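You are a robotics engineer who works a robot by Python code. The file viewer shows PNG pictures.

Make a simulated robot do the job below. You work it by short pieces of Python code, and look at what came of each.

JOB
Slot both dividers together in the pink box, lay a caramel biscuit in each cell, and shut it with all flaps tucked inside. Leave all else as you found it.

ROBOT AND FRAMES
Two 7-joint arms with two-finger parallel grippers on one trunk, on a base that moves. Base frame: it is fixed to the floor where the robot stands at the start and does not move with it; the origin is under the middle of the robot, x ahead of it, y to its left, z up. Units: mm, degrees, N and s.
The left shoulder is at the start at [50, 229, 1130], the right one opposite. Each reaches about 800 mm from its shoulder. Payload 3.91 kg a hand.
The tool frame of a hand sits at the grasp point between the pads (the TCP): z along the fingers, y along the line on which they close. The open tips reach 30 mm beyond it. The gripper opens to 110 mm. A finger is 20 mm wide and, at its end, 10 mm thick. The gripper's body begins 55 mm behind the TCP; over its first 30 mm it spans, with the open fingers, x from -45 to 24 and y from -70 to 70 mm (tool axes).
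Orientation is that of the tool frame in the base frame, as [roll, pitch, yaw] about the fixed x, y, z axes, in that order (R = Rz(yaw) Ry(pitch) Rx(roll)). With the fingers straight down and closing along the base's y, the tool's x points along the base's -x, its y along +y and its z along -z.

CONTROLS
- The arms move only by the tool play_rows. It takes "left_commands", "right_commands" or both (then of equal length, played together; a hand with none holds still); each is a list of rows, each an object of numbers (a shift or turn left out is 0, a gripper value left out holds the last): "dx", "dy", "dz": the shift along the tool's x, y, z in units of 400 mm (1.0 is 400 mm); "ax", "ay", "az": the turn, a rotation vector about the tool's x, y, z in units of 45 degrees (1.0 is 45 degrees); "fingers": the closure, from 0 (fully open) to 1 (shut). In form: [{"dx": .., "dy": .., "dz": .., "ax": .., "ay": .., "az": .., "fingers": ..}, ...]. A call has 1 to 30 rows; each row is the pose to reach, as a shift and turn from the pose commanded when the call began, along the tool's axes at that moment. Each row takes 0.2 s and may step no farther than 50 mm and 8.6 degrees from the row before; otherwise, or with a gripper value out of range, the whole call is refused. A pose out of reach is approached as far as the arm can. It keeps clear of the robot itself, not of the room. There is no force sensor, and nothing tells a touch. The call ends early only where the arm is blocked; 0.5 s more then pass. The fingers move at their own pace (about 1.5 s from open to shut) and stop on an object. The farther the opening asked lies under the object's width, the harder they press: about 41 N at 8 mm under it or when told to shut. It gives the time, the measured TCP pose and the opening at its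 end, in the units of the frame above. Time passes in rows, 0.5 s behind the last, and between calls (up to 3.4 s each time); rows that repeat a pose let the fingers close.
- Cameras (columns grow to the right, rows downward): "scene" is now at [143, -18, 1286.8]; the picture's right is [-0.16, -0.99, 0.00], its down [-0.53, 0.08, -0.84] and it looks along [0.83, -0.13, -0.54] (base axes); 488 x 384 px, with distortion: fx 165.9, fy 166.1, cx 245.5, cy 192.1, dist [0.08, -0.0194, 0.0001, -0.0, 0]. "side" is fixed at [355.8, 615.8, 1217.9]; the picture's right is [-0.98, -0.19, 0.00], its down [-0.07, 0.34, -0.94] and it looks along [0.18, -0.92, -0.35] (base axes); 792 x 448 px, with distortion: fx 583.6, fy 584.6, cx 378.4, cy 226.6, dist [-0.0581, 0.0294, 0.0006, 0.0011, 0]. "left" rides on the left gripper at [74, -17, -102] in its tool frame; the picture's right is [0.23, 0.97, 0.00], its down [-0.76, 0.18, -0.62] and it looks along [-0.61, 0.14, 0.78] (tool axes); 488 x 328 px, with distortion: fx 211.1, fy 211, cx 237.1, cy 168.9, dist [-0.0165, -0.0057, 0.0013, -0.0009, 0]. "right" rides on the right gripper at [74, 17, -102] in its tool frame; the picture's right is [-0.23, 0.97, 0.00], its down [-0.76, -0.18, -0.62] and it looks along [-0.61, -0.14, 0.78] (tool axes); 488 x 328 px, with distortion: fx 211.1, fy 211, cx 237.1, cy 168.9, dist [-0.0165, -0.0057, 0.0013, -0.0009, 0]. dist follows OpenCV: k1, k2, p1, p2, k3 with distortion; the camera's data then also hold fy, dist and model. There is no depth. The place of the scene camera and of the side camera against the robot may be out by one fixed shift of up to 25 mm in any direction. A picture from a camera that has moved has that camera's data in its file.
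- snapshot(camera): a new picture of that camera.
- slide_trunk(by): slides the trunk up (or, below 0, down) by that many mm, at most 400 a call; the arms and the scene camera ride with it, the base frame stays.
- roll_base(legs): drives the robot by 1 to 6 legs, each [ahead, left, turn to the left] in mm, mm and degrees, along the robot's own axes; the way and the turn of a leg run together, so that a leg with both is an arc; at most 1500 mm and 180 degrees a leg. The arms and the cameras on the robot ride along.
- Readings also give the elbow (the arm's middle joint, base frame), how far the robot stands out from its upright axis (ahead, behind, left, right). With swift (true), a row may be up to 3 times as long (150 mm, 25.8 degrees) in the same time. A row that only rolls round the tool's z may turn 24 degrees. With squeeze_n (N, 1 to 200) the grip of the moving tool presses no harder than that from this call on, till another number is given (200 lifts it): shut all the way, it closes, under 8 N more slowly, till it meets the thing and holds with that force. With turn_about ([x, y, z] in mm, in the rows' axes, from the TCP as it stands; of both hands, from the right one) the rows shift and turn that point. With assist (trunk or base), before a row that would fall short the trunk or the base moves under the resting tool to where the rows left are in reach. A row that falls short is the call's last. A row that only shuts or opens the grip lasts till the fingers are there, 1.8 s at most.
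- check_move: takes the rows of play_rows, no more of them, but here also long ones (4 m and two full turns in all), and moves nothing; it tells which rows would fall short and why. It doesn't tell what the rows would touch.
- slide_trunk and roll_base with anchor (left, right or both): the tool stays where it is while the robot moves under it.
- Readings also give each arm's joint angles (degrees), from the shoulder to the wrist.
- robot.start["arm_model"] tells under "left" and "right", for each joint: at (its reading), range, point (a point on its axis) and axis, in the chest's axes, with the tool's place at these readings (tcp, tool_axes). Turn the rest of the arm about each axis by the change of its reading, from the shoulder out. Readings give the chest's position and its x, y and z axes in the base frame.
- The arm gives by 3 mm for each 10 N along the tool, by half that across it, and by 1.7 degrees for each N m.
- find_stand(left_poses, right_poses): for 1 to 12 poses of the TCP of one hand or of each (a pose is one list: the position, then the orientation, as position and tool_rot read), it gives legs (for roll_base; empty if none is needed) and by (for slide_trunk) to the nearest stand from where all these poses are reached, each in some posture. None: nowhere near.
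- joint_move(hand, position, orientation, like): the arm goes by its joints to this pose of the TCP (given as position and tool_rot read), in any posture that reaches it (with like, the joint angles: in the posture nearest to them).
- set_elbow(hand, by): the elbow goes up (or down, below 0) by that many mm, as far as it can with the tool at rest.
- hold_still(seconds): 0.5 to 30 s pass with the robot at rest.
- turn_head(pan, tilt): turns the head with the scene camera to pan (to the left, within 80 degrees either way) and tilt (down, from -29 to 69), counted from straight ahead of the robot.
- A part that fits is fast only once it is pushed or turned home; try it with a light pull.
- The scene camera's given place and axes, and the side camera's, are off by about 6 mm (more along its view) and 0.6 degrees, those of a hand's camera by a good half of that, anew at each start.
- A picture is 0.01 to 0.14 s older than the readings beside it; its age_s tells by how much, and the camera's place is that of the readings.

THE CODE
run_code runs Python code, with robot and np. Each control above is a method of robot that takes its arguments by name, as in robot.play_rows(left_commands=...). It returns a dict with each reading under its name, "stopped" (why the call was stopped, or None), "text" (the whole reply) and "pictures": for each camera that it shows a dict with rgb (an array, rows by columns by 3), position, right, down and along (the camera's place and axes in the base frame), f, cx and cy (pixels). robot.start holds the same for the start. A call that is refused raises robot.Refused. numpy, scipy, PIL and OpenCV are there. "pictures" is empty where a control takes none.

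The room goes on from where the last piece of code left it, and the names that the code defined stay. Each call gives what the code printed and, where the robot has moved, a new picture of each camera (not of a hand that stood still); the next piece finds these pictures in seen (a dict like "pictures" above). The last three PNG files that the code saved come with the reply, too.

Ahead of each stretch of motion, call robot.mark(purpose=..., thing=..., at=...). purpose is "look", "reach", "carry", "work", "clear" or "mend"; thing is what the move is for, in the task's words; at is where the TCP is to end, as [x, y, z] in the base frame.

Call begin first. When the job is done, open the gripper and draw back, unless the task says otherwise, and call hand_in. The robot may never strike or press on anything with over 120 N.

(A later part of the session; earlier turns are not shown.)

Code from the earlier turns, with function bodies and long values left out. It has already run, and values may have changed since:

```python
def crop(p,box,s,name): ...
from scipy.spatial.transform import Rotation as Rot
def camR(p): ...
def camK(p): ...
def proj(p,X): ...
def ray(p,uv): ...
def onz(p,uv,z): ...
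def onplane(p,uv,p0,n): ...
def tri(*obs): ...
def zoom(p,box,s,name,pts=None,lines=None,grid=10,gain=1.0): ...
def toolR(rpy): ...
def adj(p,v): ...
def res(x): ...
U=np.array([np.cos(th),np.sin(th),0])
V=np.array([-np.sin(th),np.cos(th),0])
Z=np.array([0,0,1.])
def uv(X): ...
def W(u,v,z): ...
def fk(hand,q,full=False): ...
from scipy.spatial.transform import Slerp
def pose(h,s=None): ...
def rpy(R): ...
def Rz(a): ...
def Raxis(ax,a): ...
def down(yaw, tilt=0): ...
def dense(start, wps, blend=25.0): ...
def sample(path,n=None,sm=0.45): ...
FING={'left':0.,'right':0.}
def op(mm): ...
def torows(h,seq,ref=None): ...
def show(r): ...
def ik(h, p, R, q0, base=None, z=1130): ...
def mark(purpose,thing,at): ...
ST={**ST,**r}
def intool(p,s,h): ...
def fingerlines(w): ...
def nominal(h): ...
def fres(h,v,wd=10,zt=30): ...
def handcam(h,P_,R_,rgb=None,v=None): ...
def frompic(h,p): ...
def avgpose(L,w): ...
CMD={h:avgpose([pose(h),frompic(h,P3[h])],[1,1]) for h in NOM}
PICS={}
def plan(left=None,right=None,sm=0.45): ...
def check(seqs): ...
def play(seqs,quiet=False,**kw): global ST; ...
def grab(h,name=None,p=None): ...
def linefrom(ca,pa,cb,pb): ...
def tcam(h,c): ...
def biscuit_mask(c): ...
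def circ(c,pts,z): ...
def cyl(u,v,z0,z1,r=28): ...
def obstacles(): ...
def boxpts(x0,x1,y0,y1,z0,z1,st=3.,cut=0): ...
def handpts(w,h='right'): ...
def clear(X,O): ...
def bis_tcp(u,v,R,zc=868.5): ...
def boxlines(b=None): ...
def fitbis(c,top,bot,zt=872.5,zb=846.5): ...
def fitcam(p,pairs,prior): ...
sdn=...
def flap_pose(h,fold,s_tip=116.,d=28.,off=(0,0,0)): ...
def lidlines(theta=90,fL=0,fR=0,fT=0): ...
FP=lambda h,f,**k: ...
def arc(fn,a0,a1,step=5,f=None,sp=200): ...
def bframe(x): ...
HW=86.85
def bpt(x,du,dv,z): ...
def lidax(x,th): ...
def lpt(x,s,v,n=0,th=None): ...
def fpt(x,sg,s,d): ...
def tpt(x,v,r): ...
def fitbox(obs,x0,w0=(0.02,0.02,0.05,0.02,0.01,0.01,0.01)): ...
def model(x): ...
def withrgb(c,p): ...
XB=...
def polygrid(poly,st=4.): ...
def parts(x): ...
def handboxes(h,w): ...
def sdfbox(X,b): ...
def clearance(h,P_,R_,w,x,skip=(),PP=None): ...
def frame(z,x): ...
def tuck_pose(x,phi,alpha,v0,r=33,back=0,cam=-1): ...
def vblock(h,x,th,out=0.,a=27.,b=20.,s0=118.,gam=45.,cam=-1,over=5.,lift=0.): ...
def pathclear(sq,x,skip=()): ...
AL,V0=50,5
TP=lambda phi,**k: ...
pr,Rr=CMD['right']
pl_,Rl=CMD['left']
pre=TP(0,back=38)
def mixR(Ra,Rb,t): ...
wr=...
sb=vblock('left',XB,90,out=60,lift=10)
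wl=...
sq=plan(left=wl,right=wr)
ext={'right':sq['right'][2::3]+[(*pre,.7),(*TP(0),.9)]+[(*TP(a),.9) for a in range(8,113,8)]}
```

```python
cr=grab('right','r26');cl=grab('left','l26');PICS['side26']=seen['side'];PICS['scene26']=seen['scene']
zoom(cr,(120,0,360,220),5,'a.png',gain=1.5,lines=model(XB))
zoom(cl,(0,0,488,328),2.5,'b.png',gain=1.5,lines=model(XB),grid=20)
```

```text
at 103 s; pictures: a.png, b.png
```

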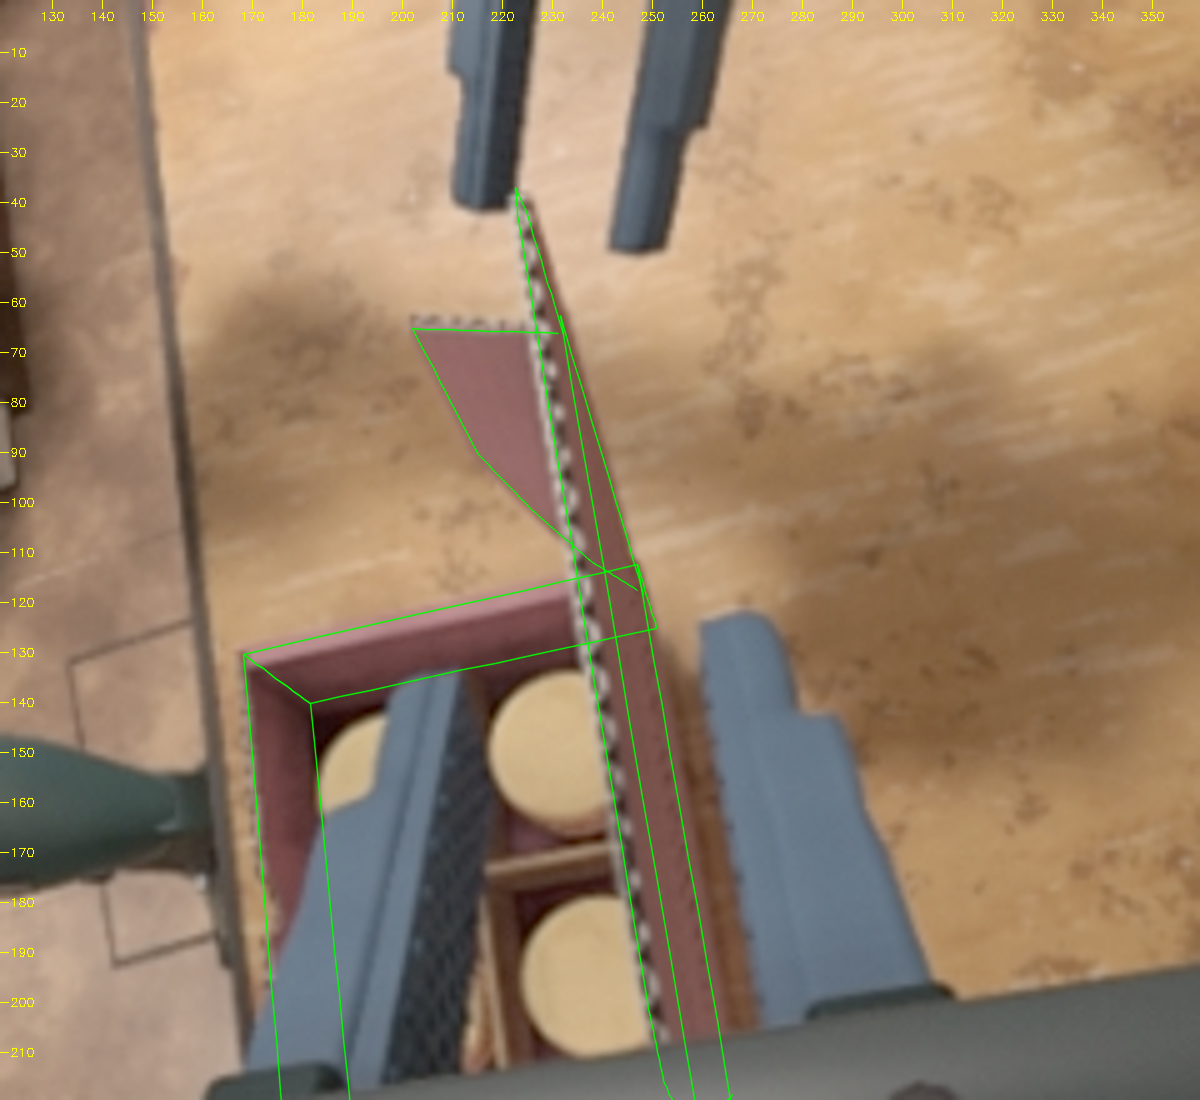

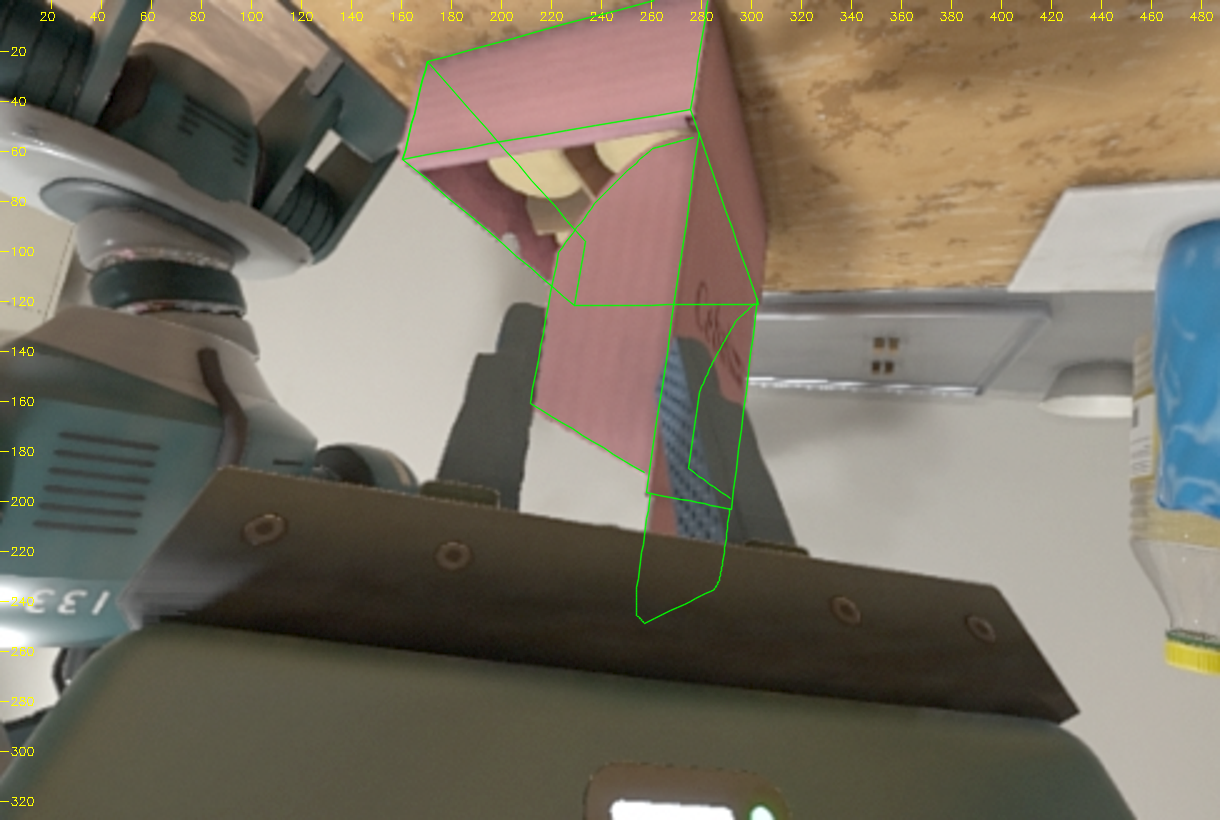

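```python
XT=XB.copy();XT[0]+=0.8
TP=lambda phi,**k:tuck_pose(XT,phi,AL,V0,cam=1,**k)
sq=plan(right=[(*TP(0,back=12),op(18),70),(*TP(0),op(12),50)])
sq['right'].append((*TP(0),op(5.5)))
mark('reach','front flap of the pink box',TP(0)[0])
r=play(sq)
sq=plan(right=arc(TP,0,112))
print(len(sq['right']),check(sq))
sq=plan(right=arc(TP,0,55))
mark('work','front flap of the pink box',TP(55)[0])
r=play(sq)
```

```text
t 105.0 stopped None rows 7
  right cmd [ 580.7 -128.3 1100.3] err [ 1.9 -0.6  0.3] [0.0, 0.04, -0.16] open 6.4 q [90.7, 39.7, -74.6, 88.8, -58.3, 66.5, -41.0] elbow [ 373.6 -481.3 1140.7] out [659.0, 295.0, 419.0, 482.0]
17 every row is in reach
t 107.3 stopped None rows 10
  right cmd [ 537.9 -126.9 1078. ] err [-2.2  0.8  1.2] [0.24, -0.09, -0.05] open 6.9 q [82.1, 55.9, -77.4, 126.5, -119.1, 33.3, -30.3] elbow [ 312.  -541.3 1109.1] out [658.0, 295.0, 419.0, 538.0]
at 107 s; pictures: scene, right, side
```

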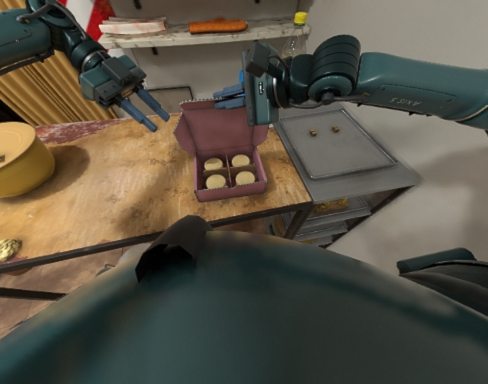

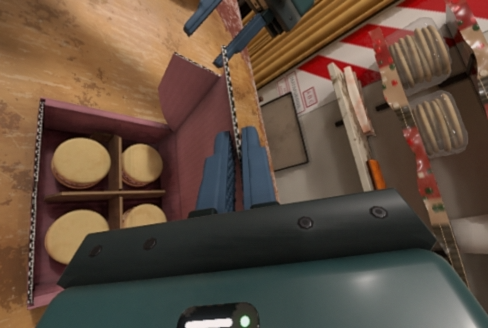

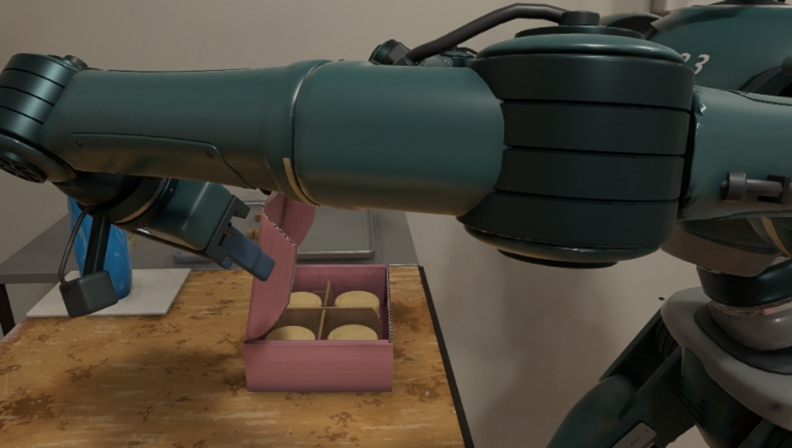

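```python
cr=grab('right','r27');PICS['side27']=seen['side'];PICS['scene27']=seen['scene']
pl27=robot.snapshot(camera='left');cl=grab('left','l27',pl27['pictures']['left'])
zoom(cr,(15,30,285,320),4,'a.png',gain=1.5,grid=20)
zoom(cl,(150,0,350,220),5,'b.png',gain=1.5)
zoom(seen['side'],(225,175,410,400),5,'c.png',gain=1.5)
```

```text
at 107 s; pictures: a.png, b.png, c.png
```

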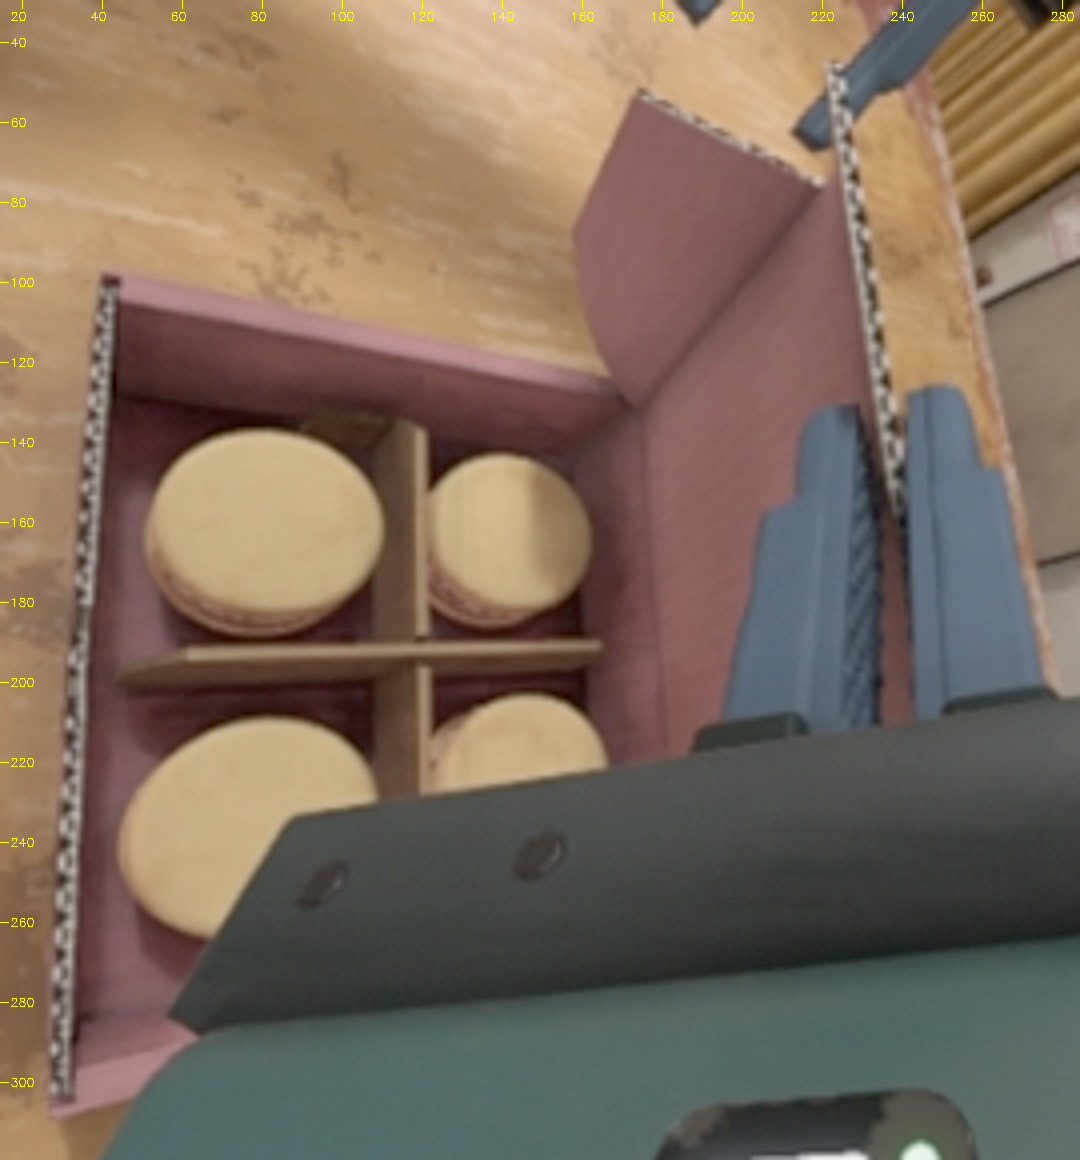

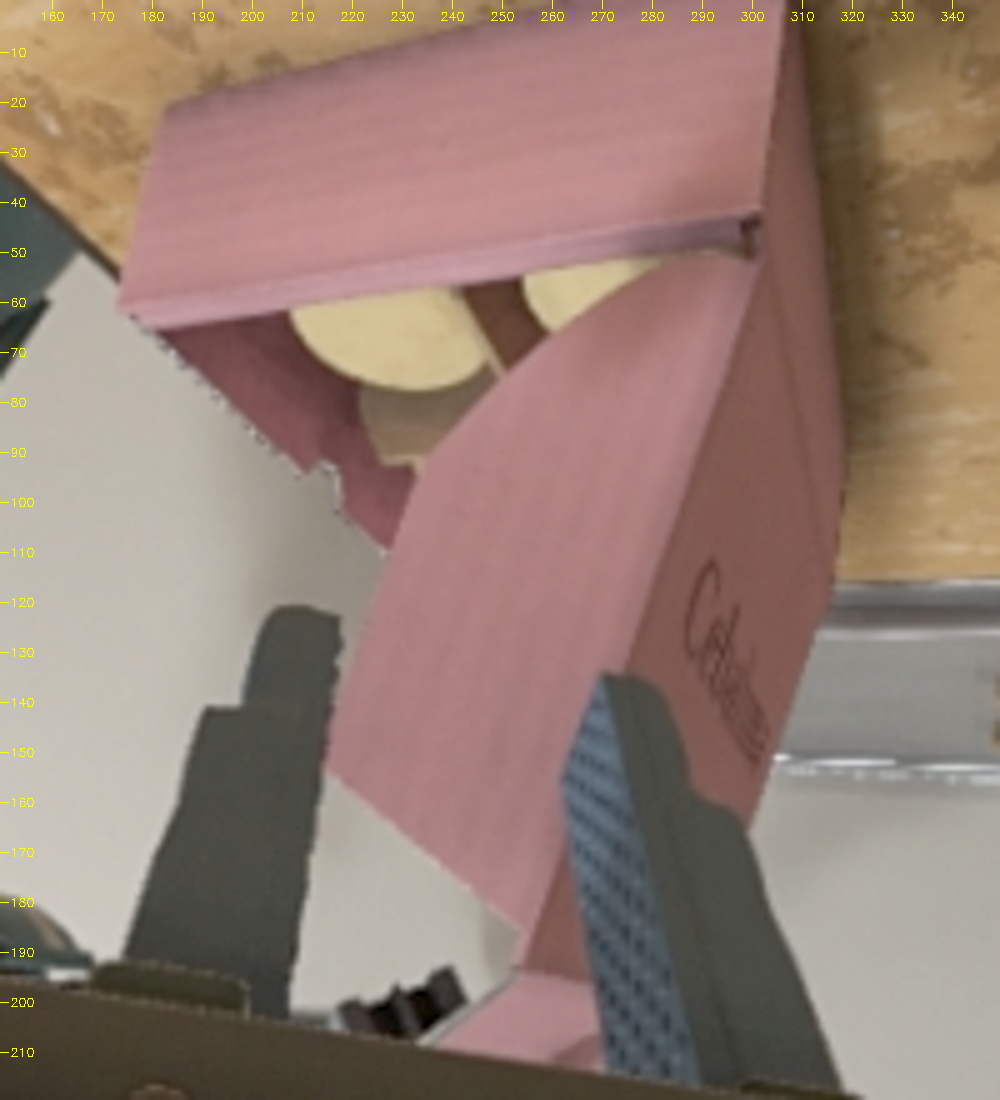

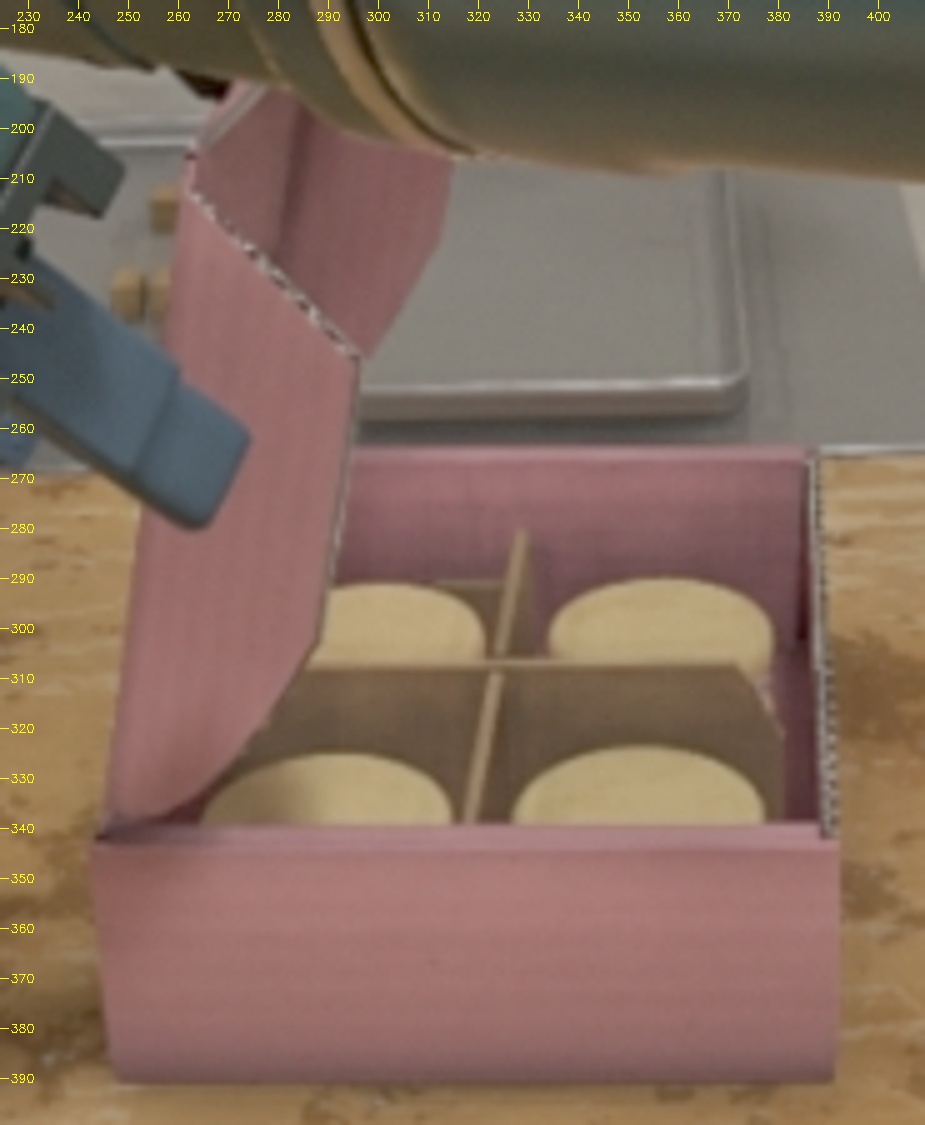

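```python
XC=fitbox([(cr,dict(B=(40,97.5),A=(26.5,308.5),tipL=(174.5,52.3),kneeL=(158,89),rootL=(220.5,75.5),tuckL2=(222.5,45))),
 (cl,dict(B=(173,61.5),Bb=(183,20.5),C=(302.5,41),tipL=(214.5,153.5),rootL=(254.5,186),cornL=(252.5,193))),
 (sdn,dict(B=(392.3,343.5),C=(242.5,343.5),A=(388.5,263.5),Bb=(391.3,390.5),Cb=(247,391),tipL=(296,245.5),kneeL=(288.5,302.5),cornL=(262.5,205.5),rootL=(262.5,213),kneeR=(312.5,222)))],[604,-110,-3,80,55,56,38])
def wallgrip(x,du=-128,tilt=28,back=0,bite=16):
    o,bu,bv=bframe(x);t=np.radians(tilt);z=np.sin(t)*bu-np.cos(t)*Z
    tip=bpt(x,du,94.4,899.5-bite);return tip-(30+back)*z,frame(z,bu)
g=wallgrip(XC);print(uv(g[0]),clearance('left',*g,26,XC))
pl_,Rl=CMD['left'];g1=wallgrip(XC,back=40)
wl=[(W(540,60,1010),mixR(Rl,g[1],0.45),op(30),150),(g1[0]+12*V+[0,0,8],g[1],op(28),150),(g1[0],g[1],op(28),100),(g[0],g[1],op(24),70)]
sqL=plan(left=wl);print(len(sqL['left']),check(sqL));pathclear(sqL,XC)
print(ik('left',*g,np.array([100,40,-95,120,-100,70,60.]),z=1128)[:2])
```

```text
fit [ 602.7 -111.6   -2.4   78.9   56.3   62.3   32.7] [{'B': [-1.2, 0.0], 'A': [-1.4, 4.4], 'tipL': [-3.0, 1.0], 'kneeL': [-1.1, -1.0], 'rootL': [-2.0, -0.9], 'tuckL2': [0.1, 1.8]}, {'B': [0.8, -1.3], 'Bb': [0.6, -0.7], 'C': [-2.5, -1.2], 'tipL': [-0.9, -3.4], 'rootL': [-0.9, -1.2], 'cornL': [0.7, -0.4]}, {'B': [-1.1, -0.0], 'C': [-0.2, 0.6], 'A': [-0.9, 0.1], 'Bb': [-0.8, -0.0], 'Cb': [-0.2, -0.0], 'tipL': [-0.6, 0.1], 'kneeL': [-1.9, -1.5], 'cornL': [-1.6, -1.9], 'rootL': [-0.9, -1.8], 'kneeR': [-0.2, 0.2]}]
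[[464.6 -11.4 910. ]] {'lid': (60.5, 'cam'), 'flapL': (34.8, 'cam'), 'flapR': (167.7, 'body'), 'tuck': (46.0, 'cam'), 'walls': (1.5, 'tip+1'), 'table': 38.3}
18 every row is in reach
left min clearance (1.5, 15, 'walls', (1.5, 'tip+1'))
(array([  91. ,   27.5, -101.6,  127. , -123.9,   85.1,  101. ]), np.float64(0.0028272629985086825))
at 107 s; pictures: scene, side
```

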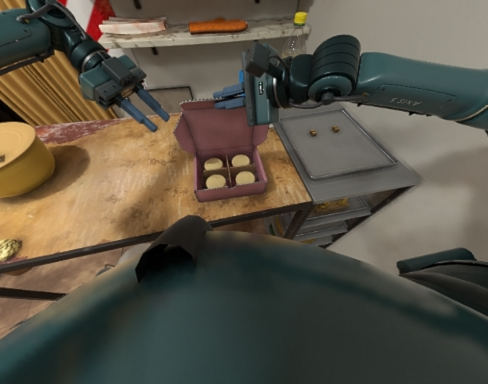

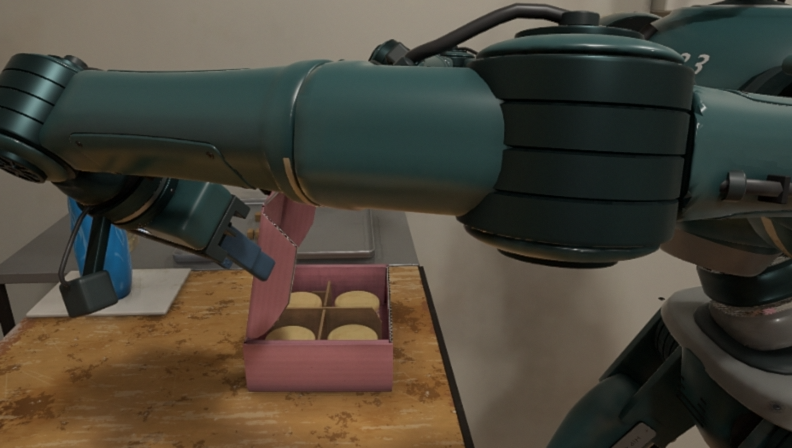

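```python
g=wallgrip(XC,du=-116);g1=wallgrip(XC,du=-116,back=40)
wl=[(W(540,62,1010),mixR(Rl,g[1],0.5),op(30),150),(g1[0]+12*V+[0,0,8],g[1],op(28),150),(g1[0],g[1],op(28),100),(g[0],g[1],op(26),70)]
sqL=plan(left=wl);pathclear(sqL,XC);print(clearance('left',*g,26,XC))
mark('reach','wall of the pink box',g[0])
r=play(sqL)
```

```text
left min clearance (8.0, 17, 'walls', (8.0, 'tip+1'))
{'lid': (48.6, 'cam'), 'flapL': (27.0, 'cam'), 'flapR': (161.9, 'body'), 'tuck': (36.1, 'cam'), 'walls': (8.0, 'tip+1'), 'table': 38.3}
t 111.3 stopped None rows 18
  left cmd [476.6 -11.9 910. ] err [-0.1 -1.4  1.3] [0.09, 0.1, 0.12] open 26.3 q [110.0, 20.3, -120.3, 124.3, -116.8, 67.0, 109.3] elbow [ 404.2  250.1 1224.5] out [494.0, 295.0, 386.0, 538.0]
at 111 s; pictures: scene, left, side
```

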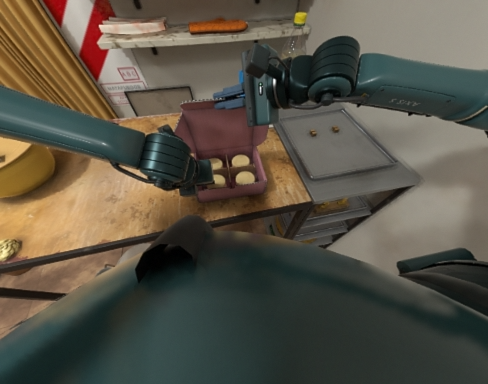

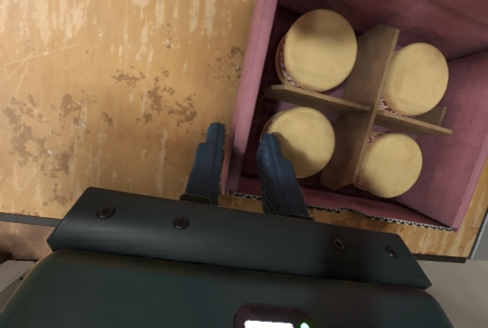

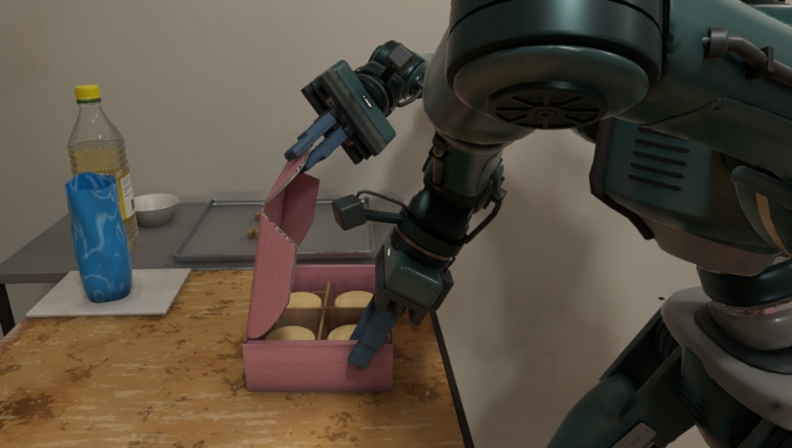

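```python
cl=grab('left','l28');PICS['side28']=seen['side']
zoom(withrgb(sdn,seen['side']),(240,90,380,260),7,'a.png',gain=1.5,lines=model(XC)[1:])
zoom(cl,(180,0,488,250),4,'b.png',gain=1.5,lines=model(XC)[:1],grid=20)
```

```text
at 111 s; pictures: a.png, b.png
```

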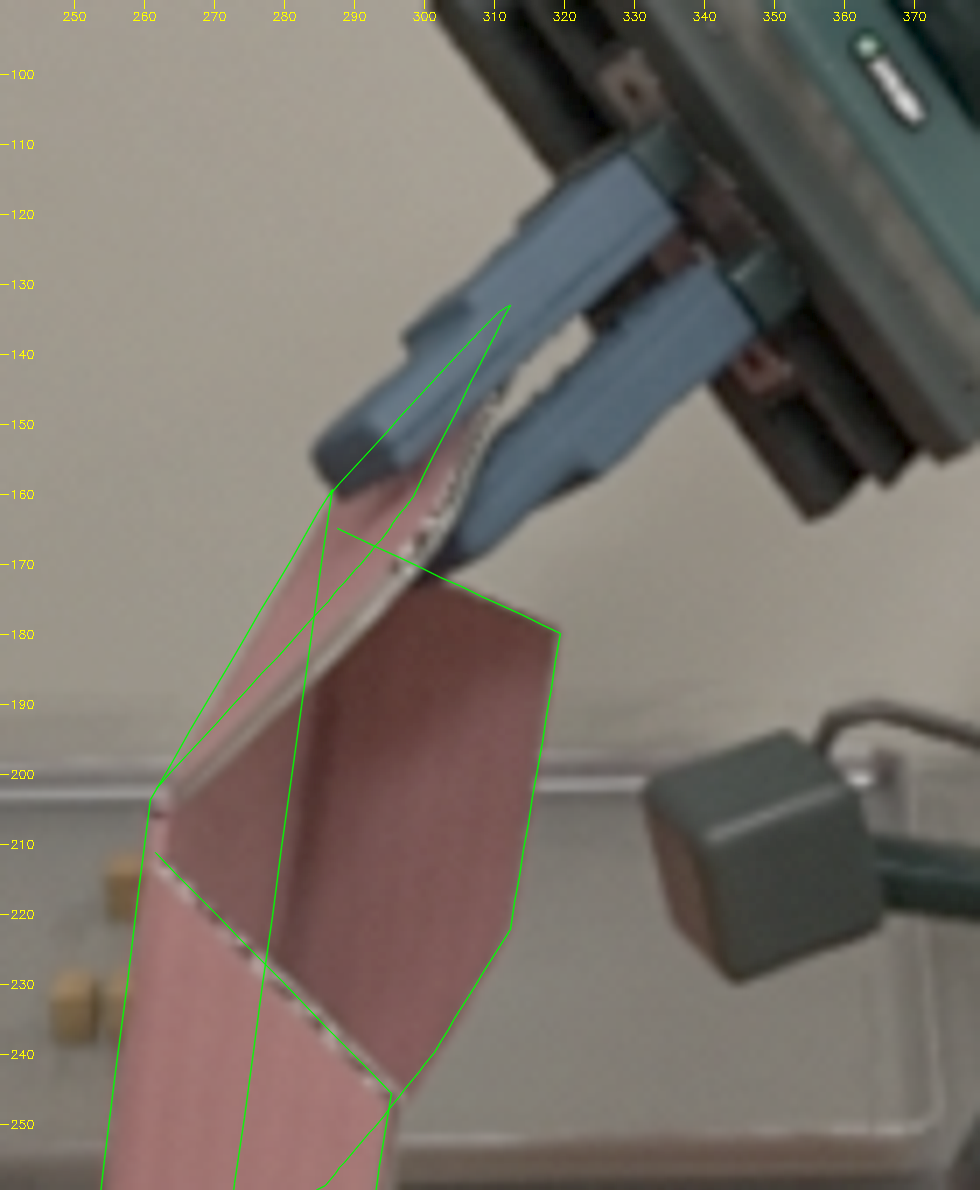

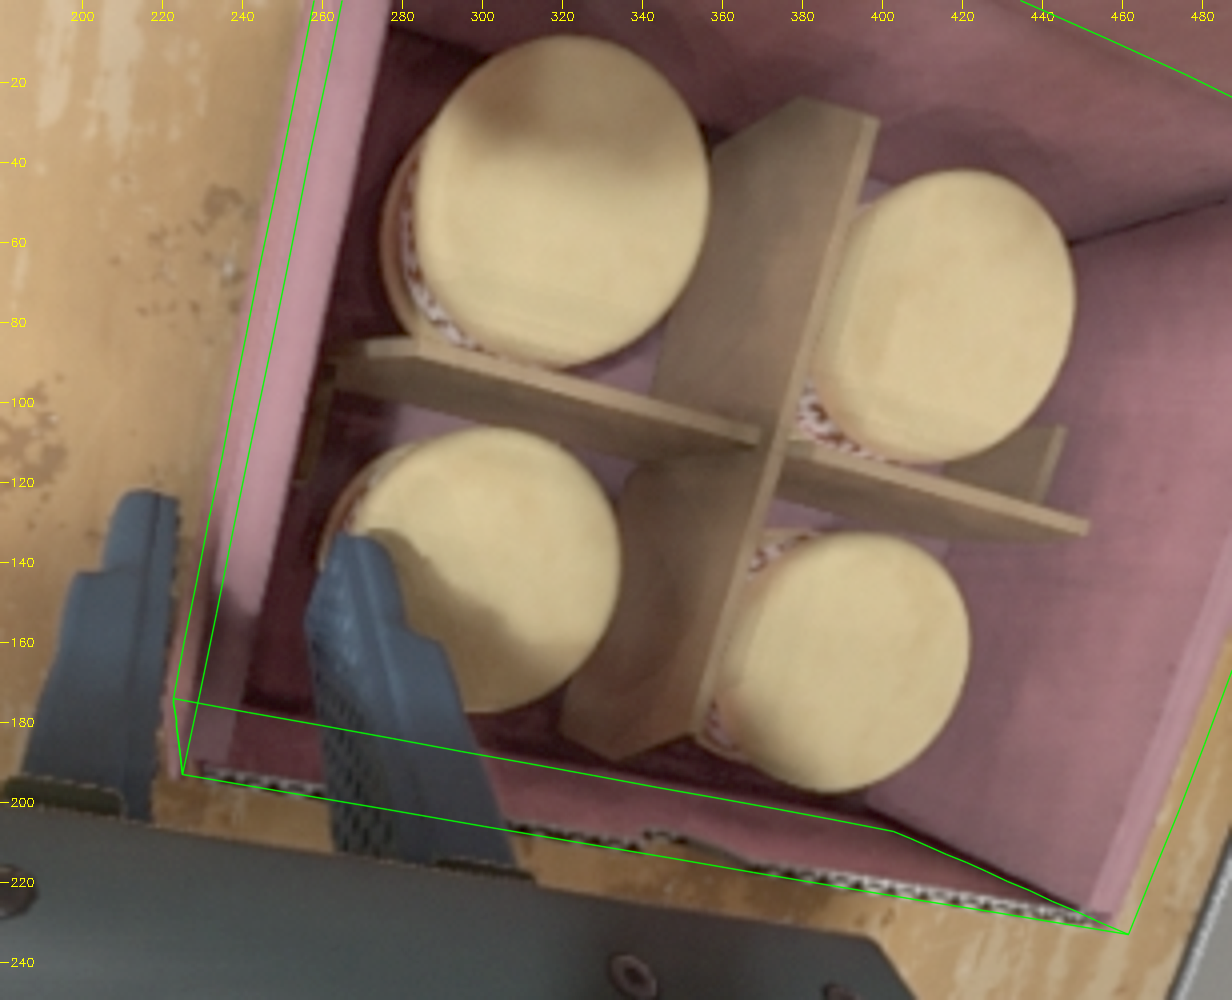

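```python
XC[3]=78.;XC[0]=602.5
def TP2(psi):
    k=(psi-55)/57.;th_=78+12*min(1,k*1.25);r_=27+2*k;no=8-7*k
    x=XC.copy();x[3]=th_
    o,S,N,bv=lidax(x,th_);C=o+148*S
    x90=XC.copy();x90[3]=90
    P_,R_=tuck_pose(x90,psi,AL,V0+1.2,r=r_,cam=1)
    o,S9,N9,bv=lidax(x90,90);a=np.radians(psi);ninn=-np.sin(a)*S9+np.cos(a)*N9
    return P_+(C-(o+148*S9))-no*ninn,R_
print(uv(TP2(55)[0]),uv(CMD['right'][0]))
d0=CMD['right'][0]-TP2(55)[0]
fn=lambda a:(TP2(a)[0]+d0*max(0,1-(a-55)/25),TP2(a)[1])
sq=plan(right=arc(fn,55,112,step=4))
xe=XC.copy();xe[3]=90;xe[6]=110
print(len(sq['right']),check(sq),clearance('right',*sq['right'][-1][:2],6,xe,skip=[('tuck','tip'),('tuck','fin')]))
pathclear({'left':[(*CMD['left'],0.9)]*len(sq['right']),'right':sq['right']},xe,skip=[('tuck','tip'),('tuck','fin'),('walls','tip')])
gl=CMD['left'][0]+1.2*V
mark('work','wall of the pink box',gl)
r=play({'left':[(gl,CMD['left'][1],FING['left']),(gl,CMD['left'][1],1.0)]},squeeze_n=18)
if 6<r['left_opening']<14:
    mark('work','front flap of the pink box',sq['right'][-1][0])
    r=play(sq)
```

```text
[[ 537.8 -125.7 1077.9]] [[ 537.9 -126.9 1078. ]]
10 every row is in reach {'lid': (13.8, 'tip-1'), 'flapL': (78.3, 'tip-1'), 'flapR': (10.1, 'motor'), 'tuck': (13.8, 'motor'), 'walls': (41.1, 'wrist'), 'table': 79.1}
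left min clearance (3.9, 0, 'walls', (3.9, 'fin+1'))
right min clearance (10.1, 9, 'flapR', (10.1, 'motor'))
hands apart (np.float64(51.5), 7)
t 112.6 stopped None rows 2
  left cmd [476.6 -10.7 910. ] err [-0.  -0.3  2. ] [-0.17, 0.11, -0.02] open 8.9 q [110.1, 20.9, -120.5, 124.8, -117.1, 66.9, 109.1] elbow [ 402.3  259.2 1221.8] out [494.0, 295.0, 389.0, 538.0]
t 115.0 stopped None rows 10
  right cmd [ 556.7 -126.5 1030.8] err [-3.1  1.4  1.6] [0.15, -0.32, 0.31] open 5.6 q [25.1, 39.8, -41.2, 118.1, -165.2, 1.9, -74.4] elbow [ 245.4 -483.   912.3] out [512.0, 295.0, 389.0, 489.0]
at 115 s; pictures: scene, right, left, side
```

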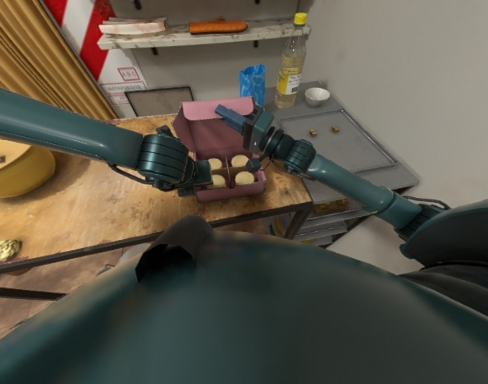

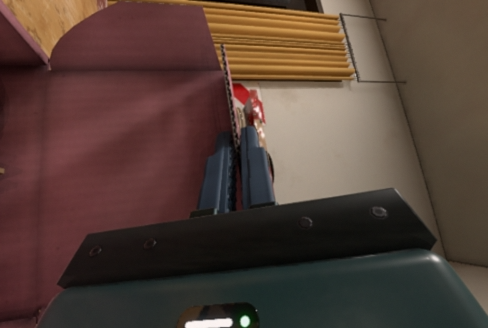

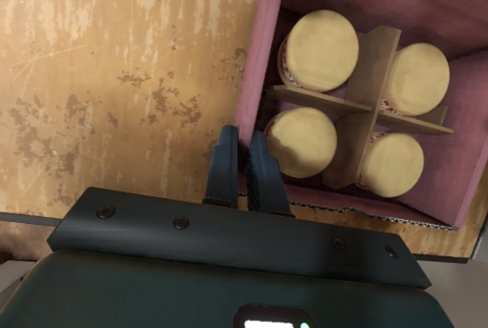

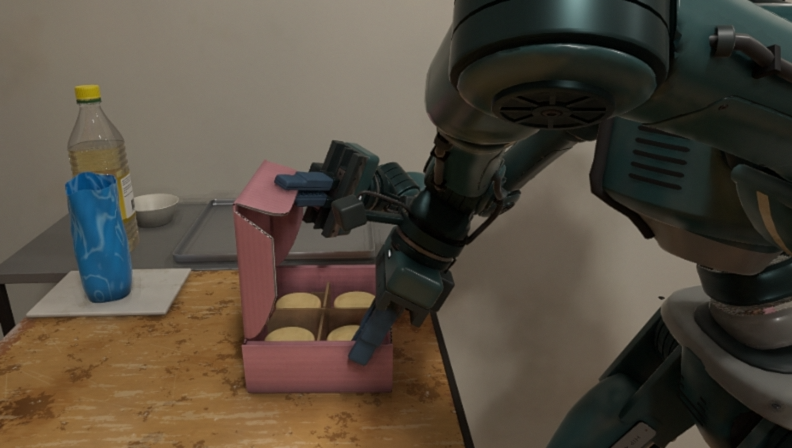

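```python
cr=grab('right','r29');cl=grab('left','l29');PICS['side29']=seen['side']
xe=XC.copy();xe[3]=90;xe[6]=105
zoom(withrgb(sdn,seen['side']),(225,130,380,300),7,'a.png',gain=1.5,lines=model(xe)[1:])
zoom(cr,(150,0,330,220),5,'b.png',gain=1.5,lines=model(xe)[1:])
```

```text
at 115 s; pictures: a.png, b.png
```

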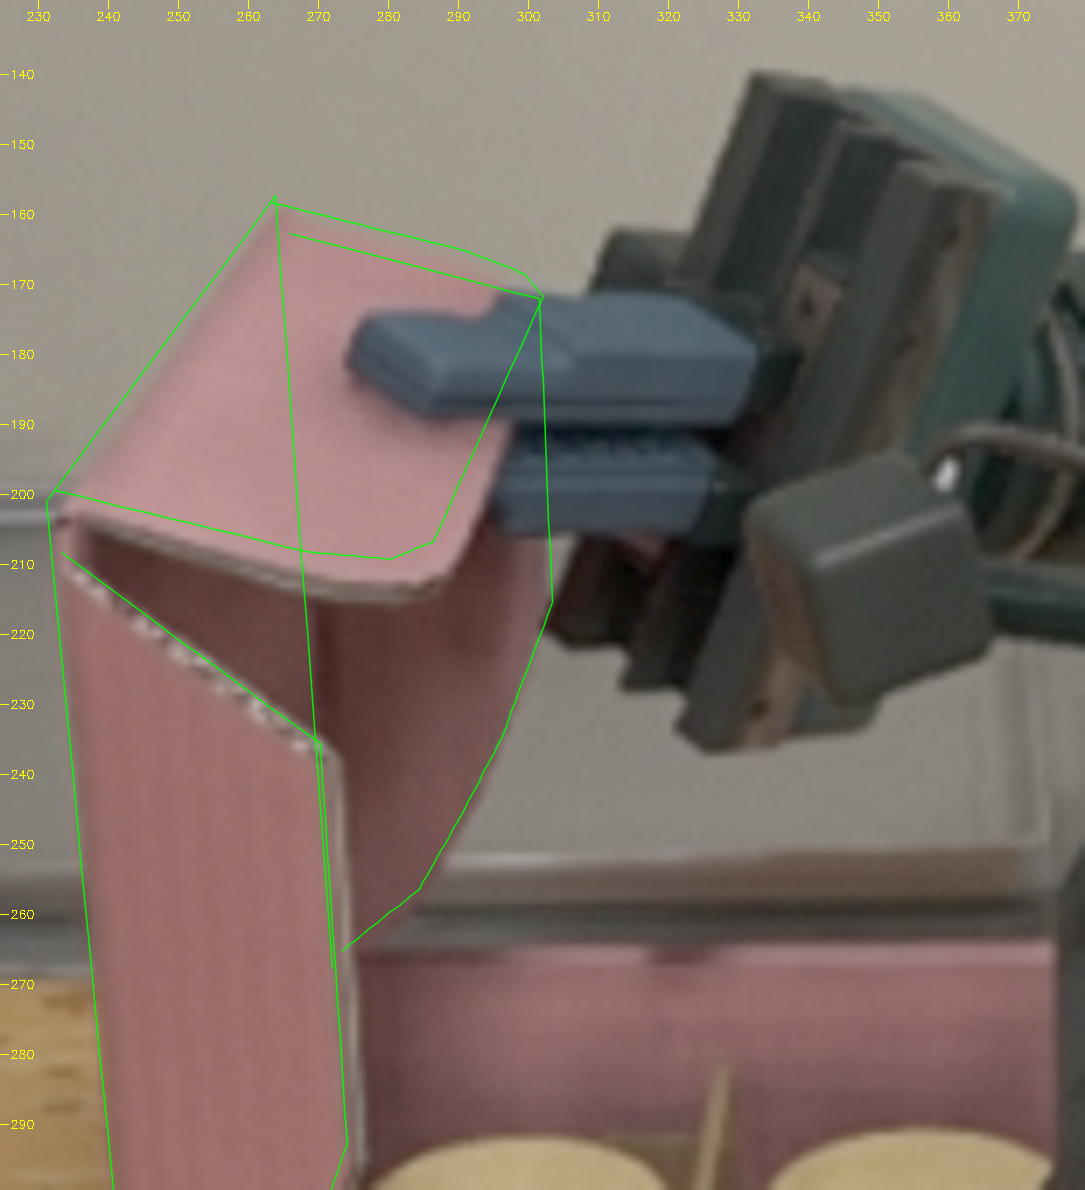

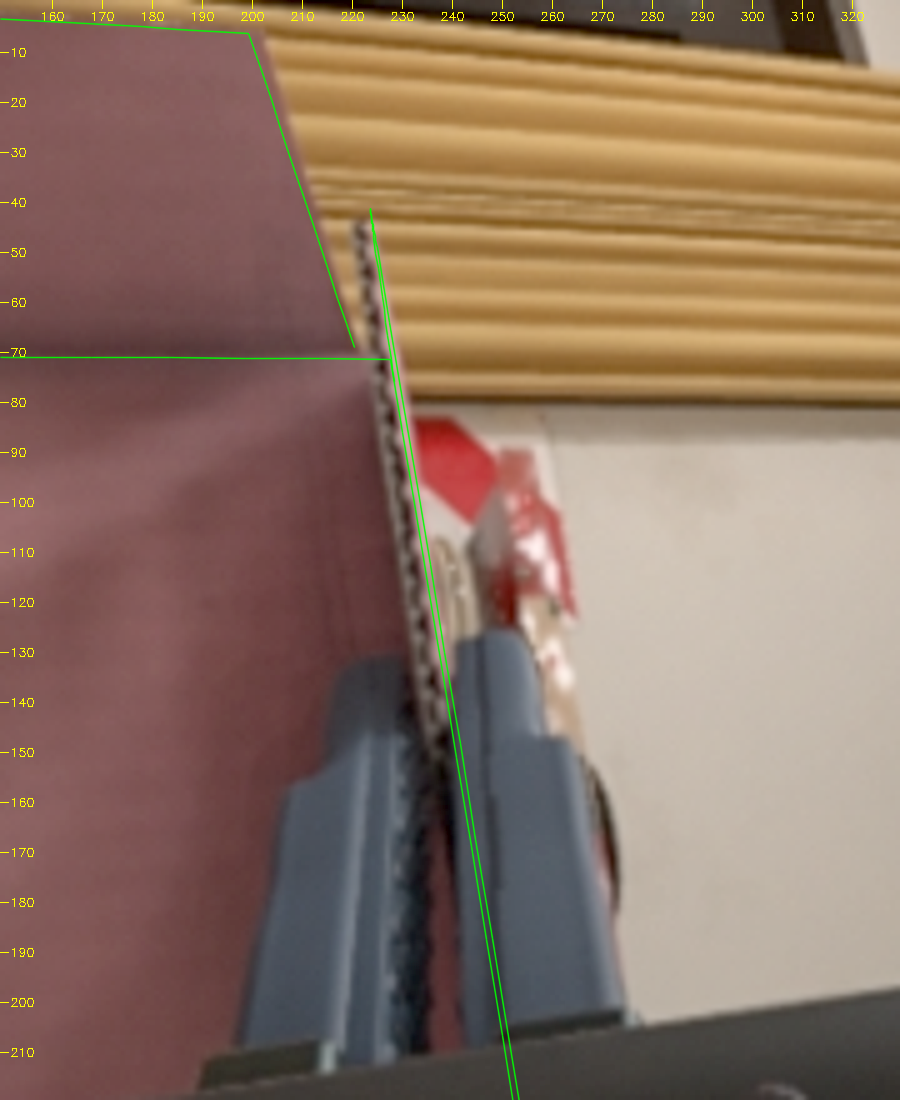

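```python
XD=XC.copy();XD[0]=602.0;XD[3]=89.5;XD[6]=106
o,S,N,bv=lidax(XD,XD[3]);CR=o+146.3*S
P_,R_=CMD['right'];corner=lambda w:np.array([-10,w/2,30])
c0=P_+R_@corner(5.5)-CR
print('corner n,s,v',c0@N,c0@S,c0@bv,'r',np.hypot(c0@N,c0@S),'phi',np.degrees(np.arctan2(c0@N,c0@S)))
r0=np.hypot(c0@N,c0@S);ph0=np.degrees(np.arctan2(c0@N,c0@S));vv=c0@bv
def press(k,phe=125.,re=26.,dpsi=-10,we=20):
    a=np.radians(ph0+(phe-ph0)*k);rr=r0+(re-r0)*k;w=5.5+(we-5.5)*k
    Rk=Raxis(bv,-dpsi*k)@R_
    C=CR+rr*(np.cos(a)*S+np.sin(a)*N)+vv*bv
    return C-Rk@corner(w),Rk,w
for k in(0,.5,1):
    Pk,Rk,w=press(k);x=XD.copy();x[6]=106+22*k
    print(k,uv(Pk),Rk[:,2].round(2).tolist(),clearance('right',Pk,Rk,w,x,skip=[('tuck','tip')]))
sq=plan(right=[(*press(k)[:2],op(press(k)[2]),25) for k in(.25,.5,.75,1)]);print(len(sq['right']),check(sq))
pathclear({'left':[(*CMD['left'],0.9)]*len(sq['right']),'right':sq['right']},XD,skip=[('tuck','tip'),('tuck','fin'),('walls','tip')])
```

```text
corner n,s,v 19.43799602136266 -2.6419023395533063 -0.2072102795101885 r 19.616710664590226 phi 97.73989148845129
0 [[ 556.7 -126.5 1030.8]] [0.43, 0.87, 0.24] {'lid': (12.3, 'tip-1'), 'flapL': (77.7, 'tip-1'), 'flapR': (9.0, 'motor'), 'tuck': (-3.4, 'fin+1'), 'walls': (41.0, 'wrist'), 'table': 79.1}
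0.5 [[ 555.  -126.4 1023.8]] [0.45, 0.87, 0.19] {'lid': (13.2, 'tip-1'), 'flapL': (78.2, 'tip-1'), 'flapR': (11.5, 'motor'), 'tuck': (2.5, 'fin+1'), 'walls': (43.6, 'body'), 'table': 86.0}
1 [[ 554.6 -126.4 1015.8]] [0.46, 0.88, 0.13] {'lid': (13.9, 'tip-1'), 'flapL': (78.6, 'tip-1'), 'flapR': (13.0, 'motor'), 'tuck': (6.1, 'fin+1'), 'walls': (41.7, 'body'), 'table': 92.7}
6 every row is in reach
left min clearance (3.5, 0, 'walls', (3.5, 'fin+1'))
right min clearance (9.4, 0, 'flapR', (9.4, 'motor'))
hands apart (np.float64(52.7), 2)
at 115 s; pictures: scene, side
```

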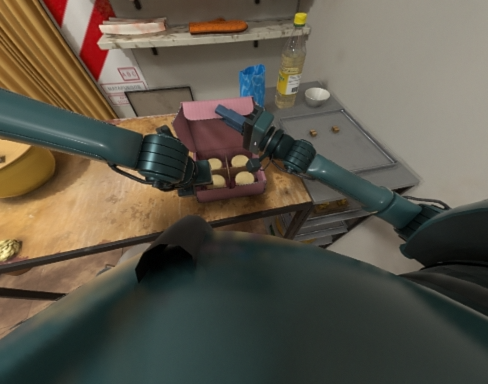

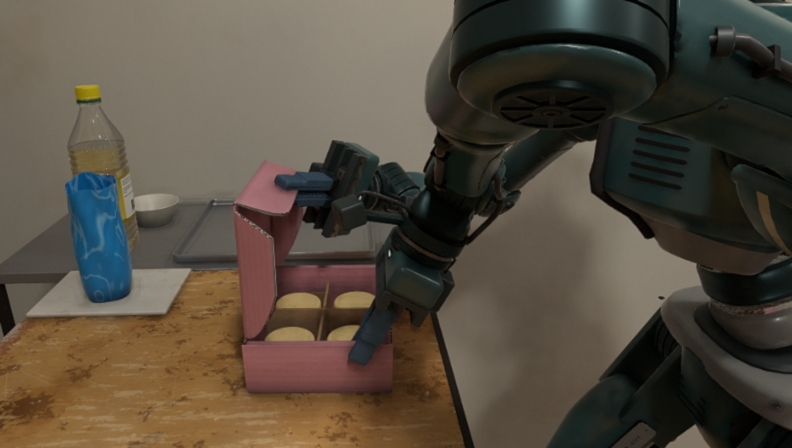

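```python
mark('work','front flap of the pink box',sq['right'][-1][0])
r=play(sq)
```

```text
t 117.1 stopped None rows 6
  right cmd [ 554.6 -126.4 1015.8] err [0.  1.3 4. ] [0.57, -0.72, 0.04] open 21.4 q [22.7, 38.3, -38.0, 120.2, -145.4, 10.5, -87.9] elbow [ 237.9 -481.3  905.3] out [512.0, 295.0, 390.0, 483.0]
at 117 s; pictures: scene, right, side
```

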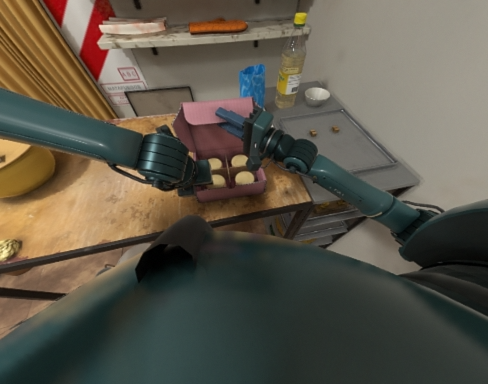

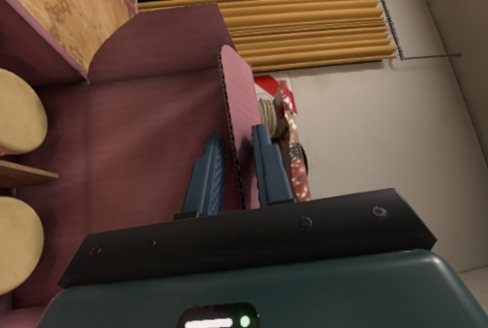

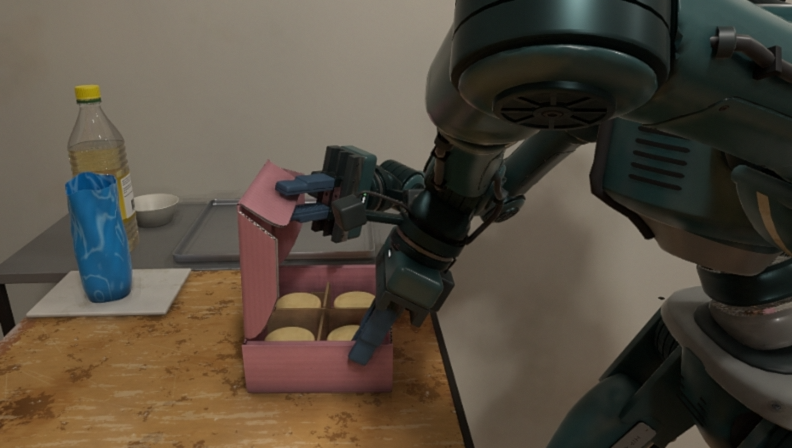

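```python
cr=grab('right','r30');PICS['side30']=seen['side']
xe=XD.copy();xe[6]=128
zoom(withrgb(sdn,seen['side']),(220,130,400,400),4.4,'a.png',gain=1.5,lines=model(xe))
```

```text
at 117 s; pictures: a.png
```

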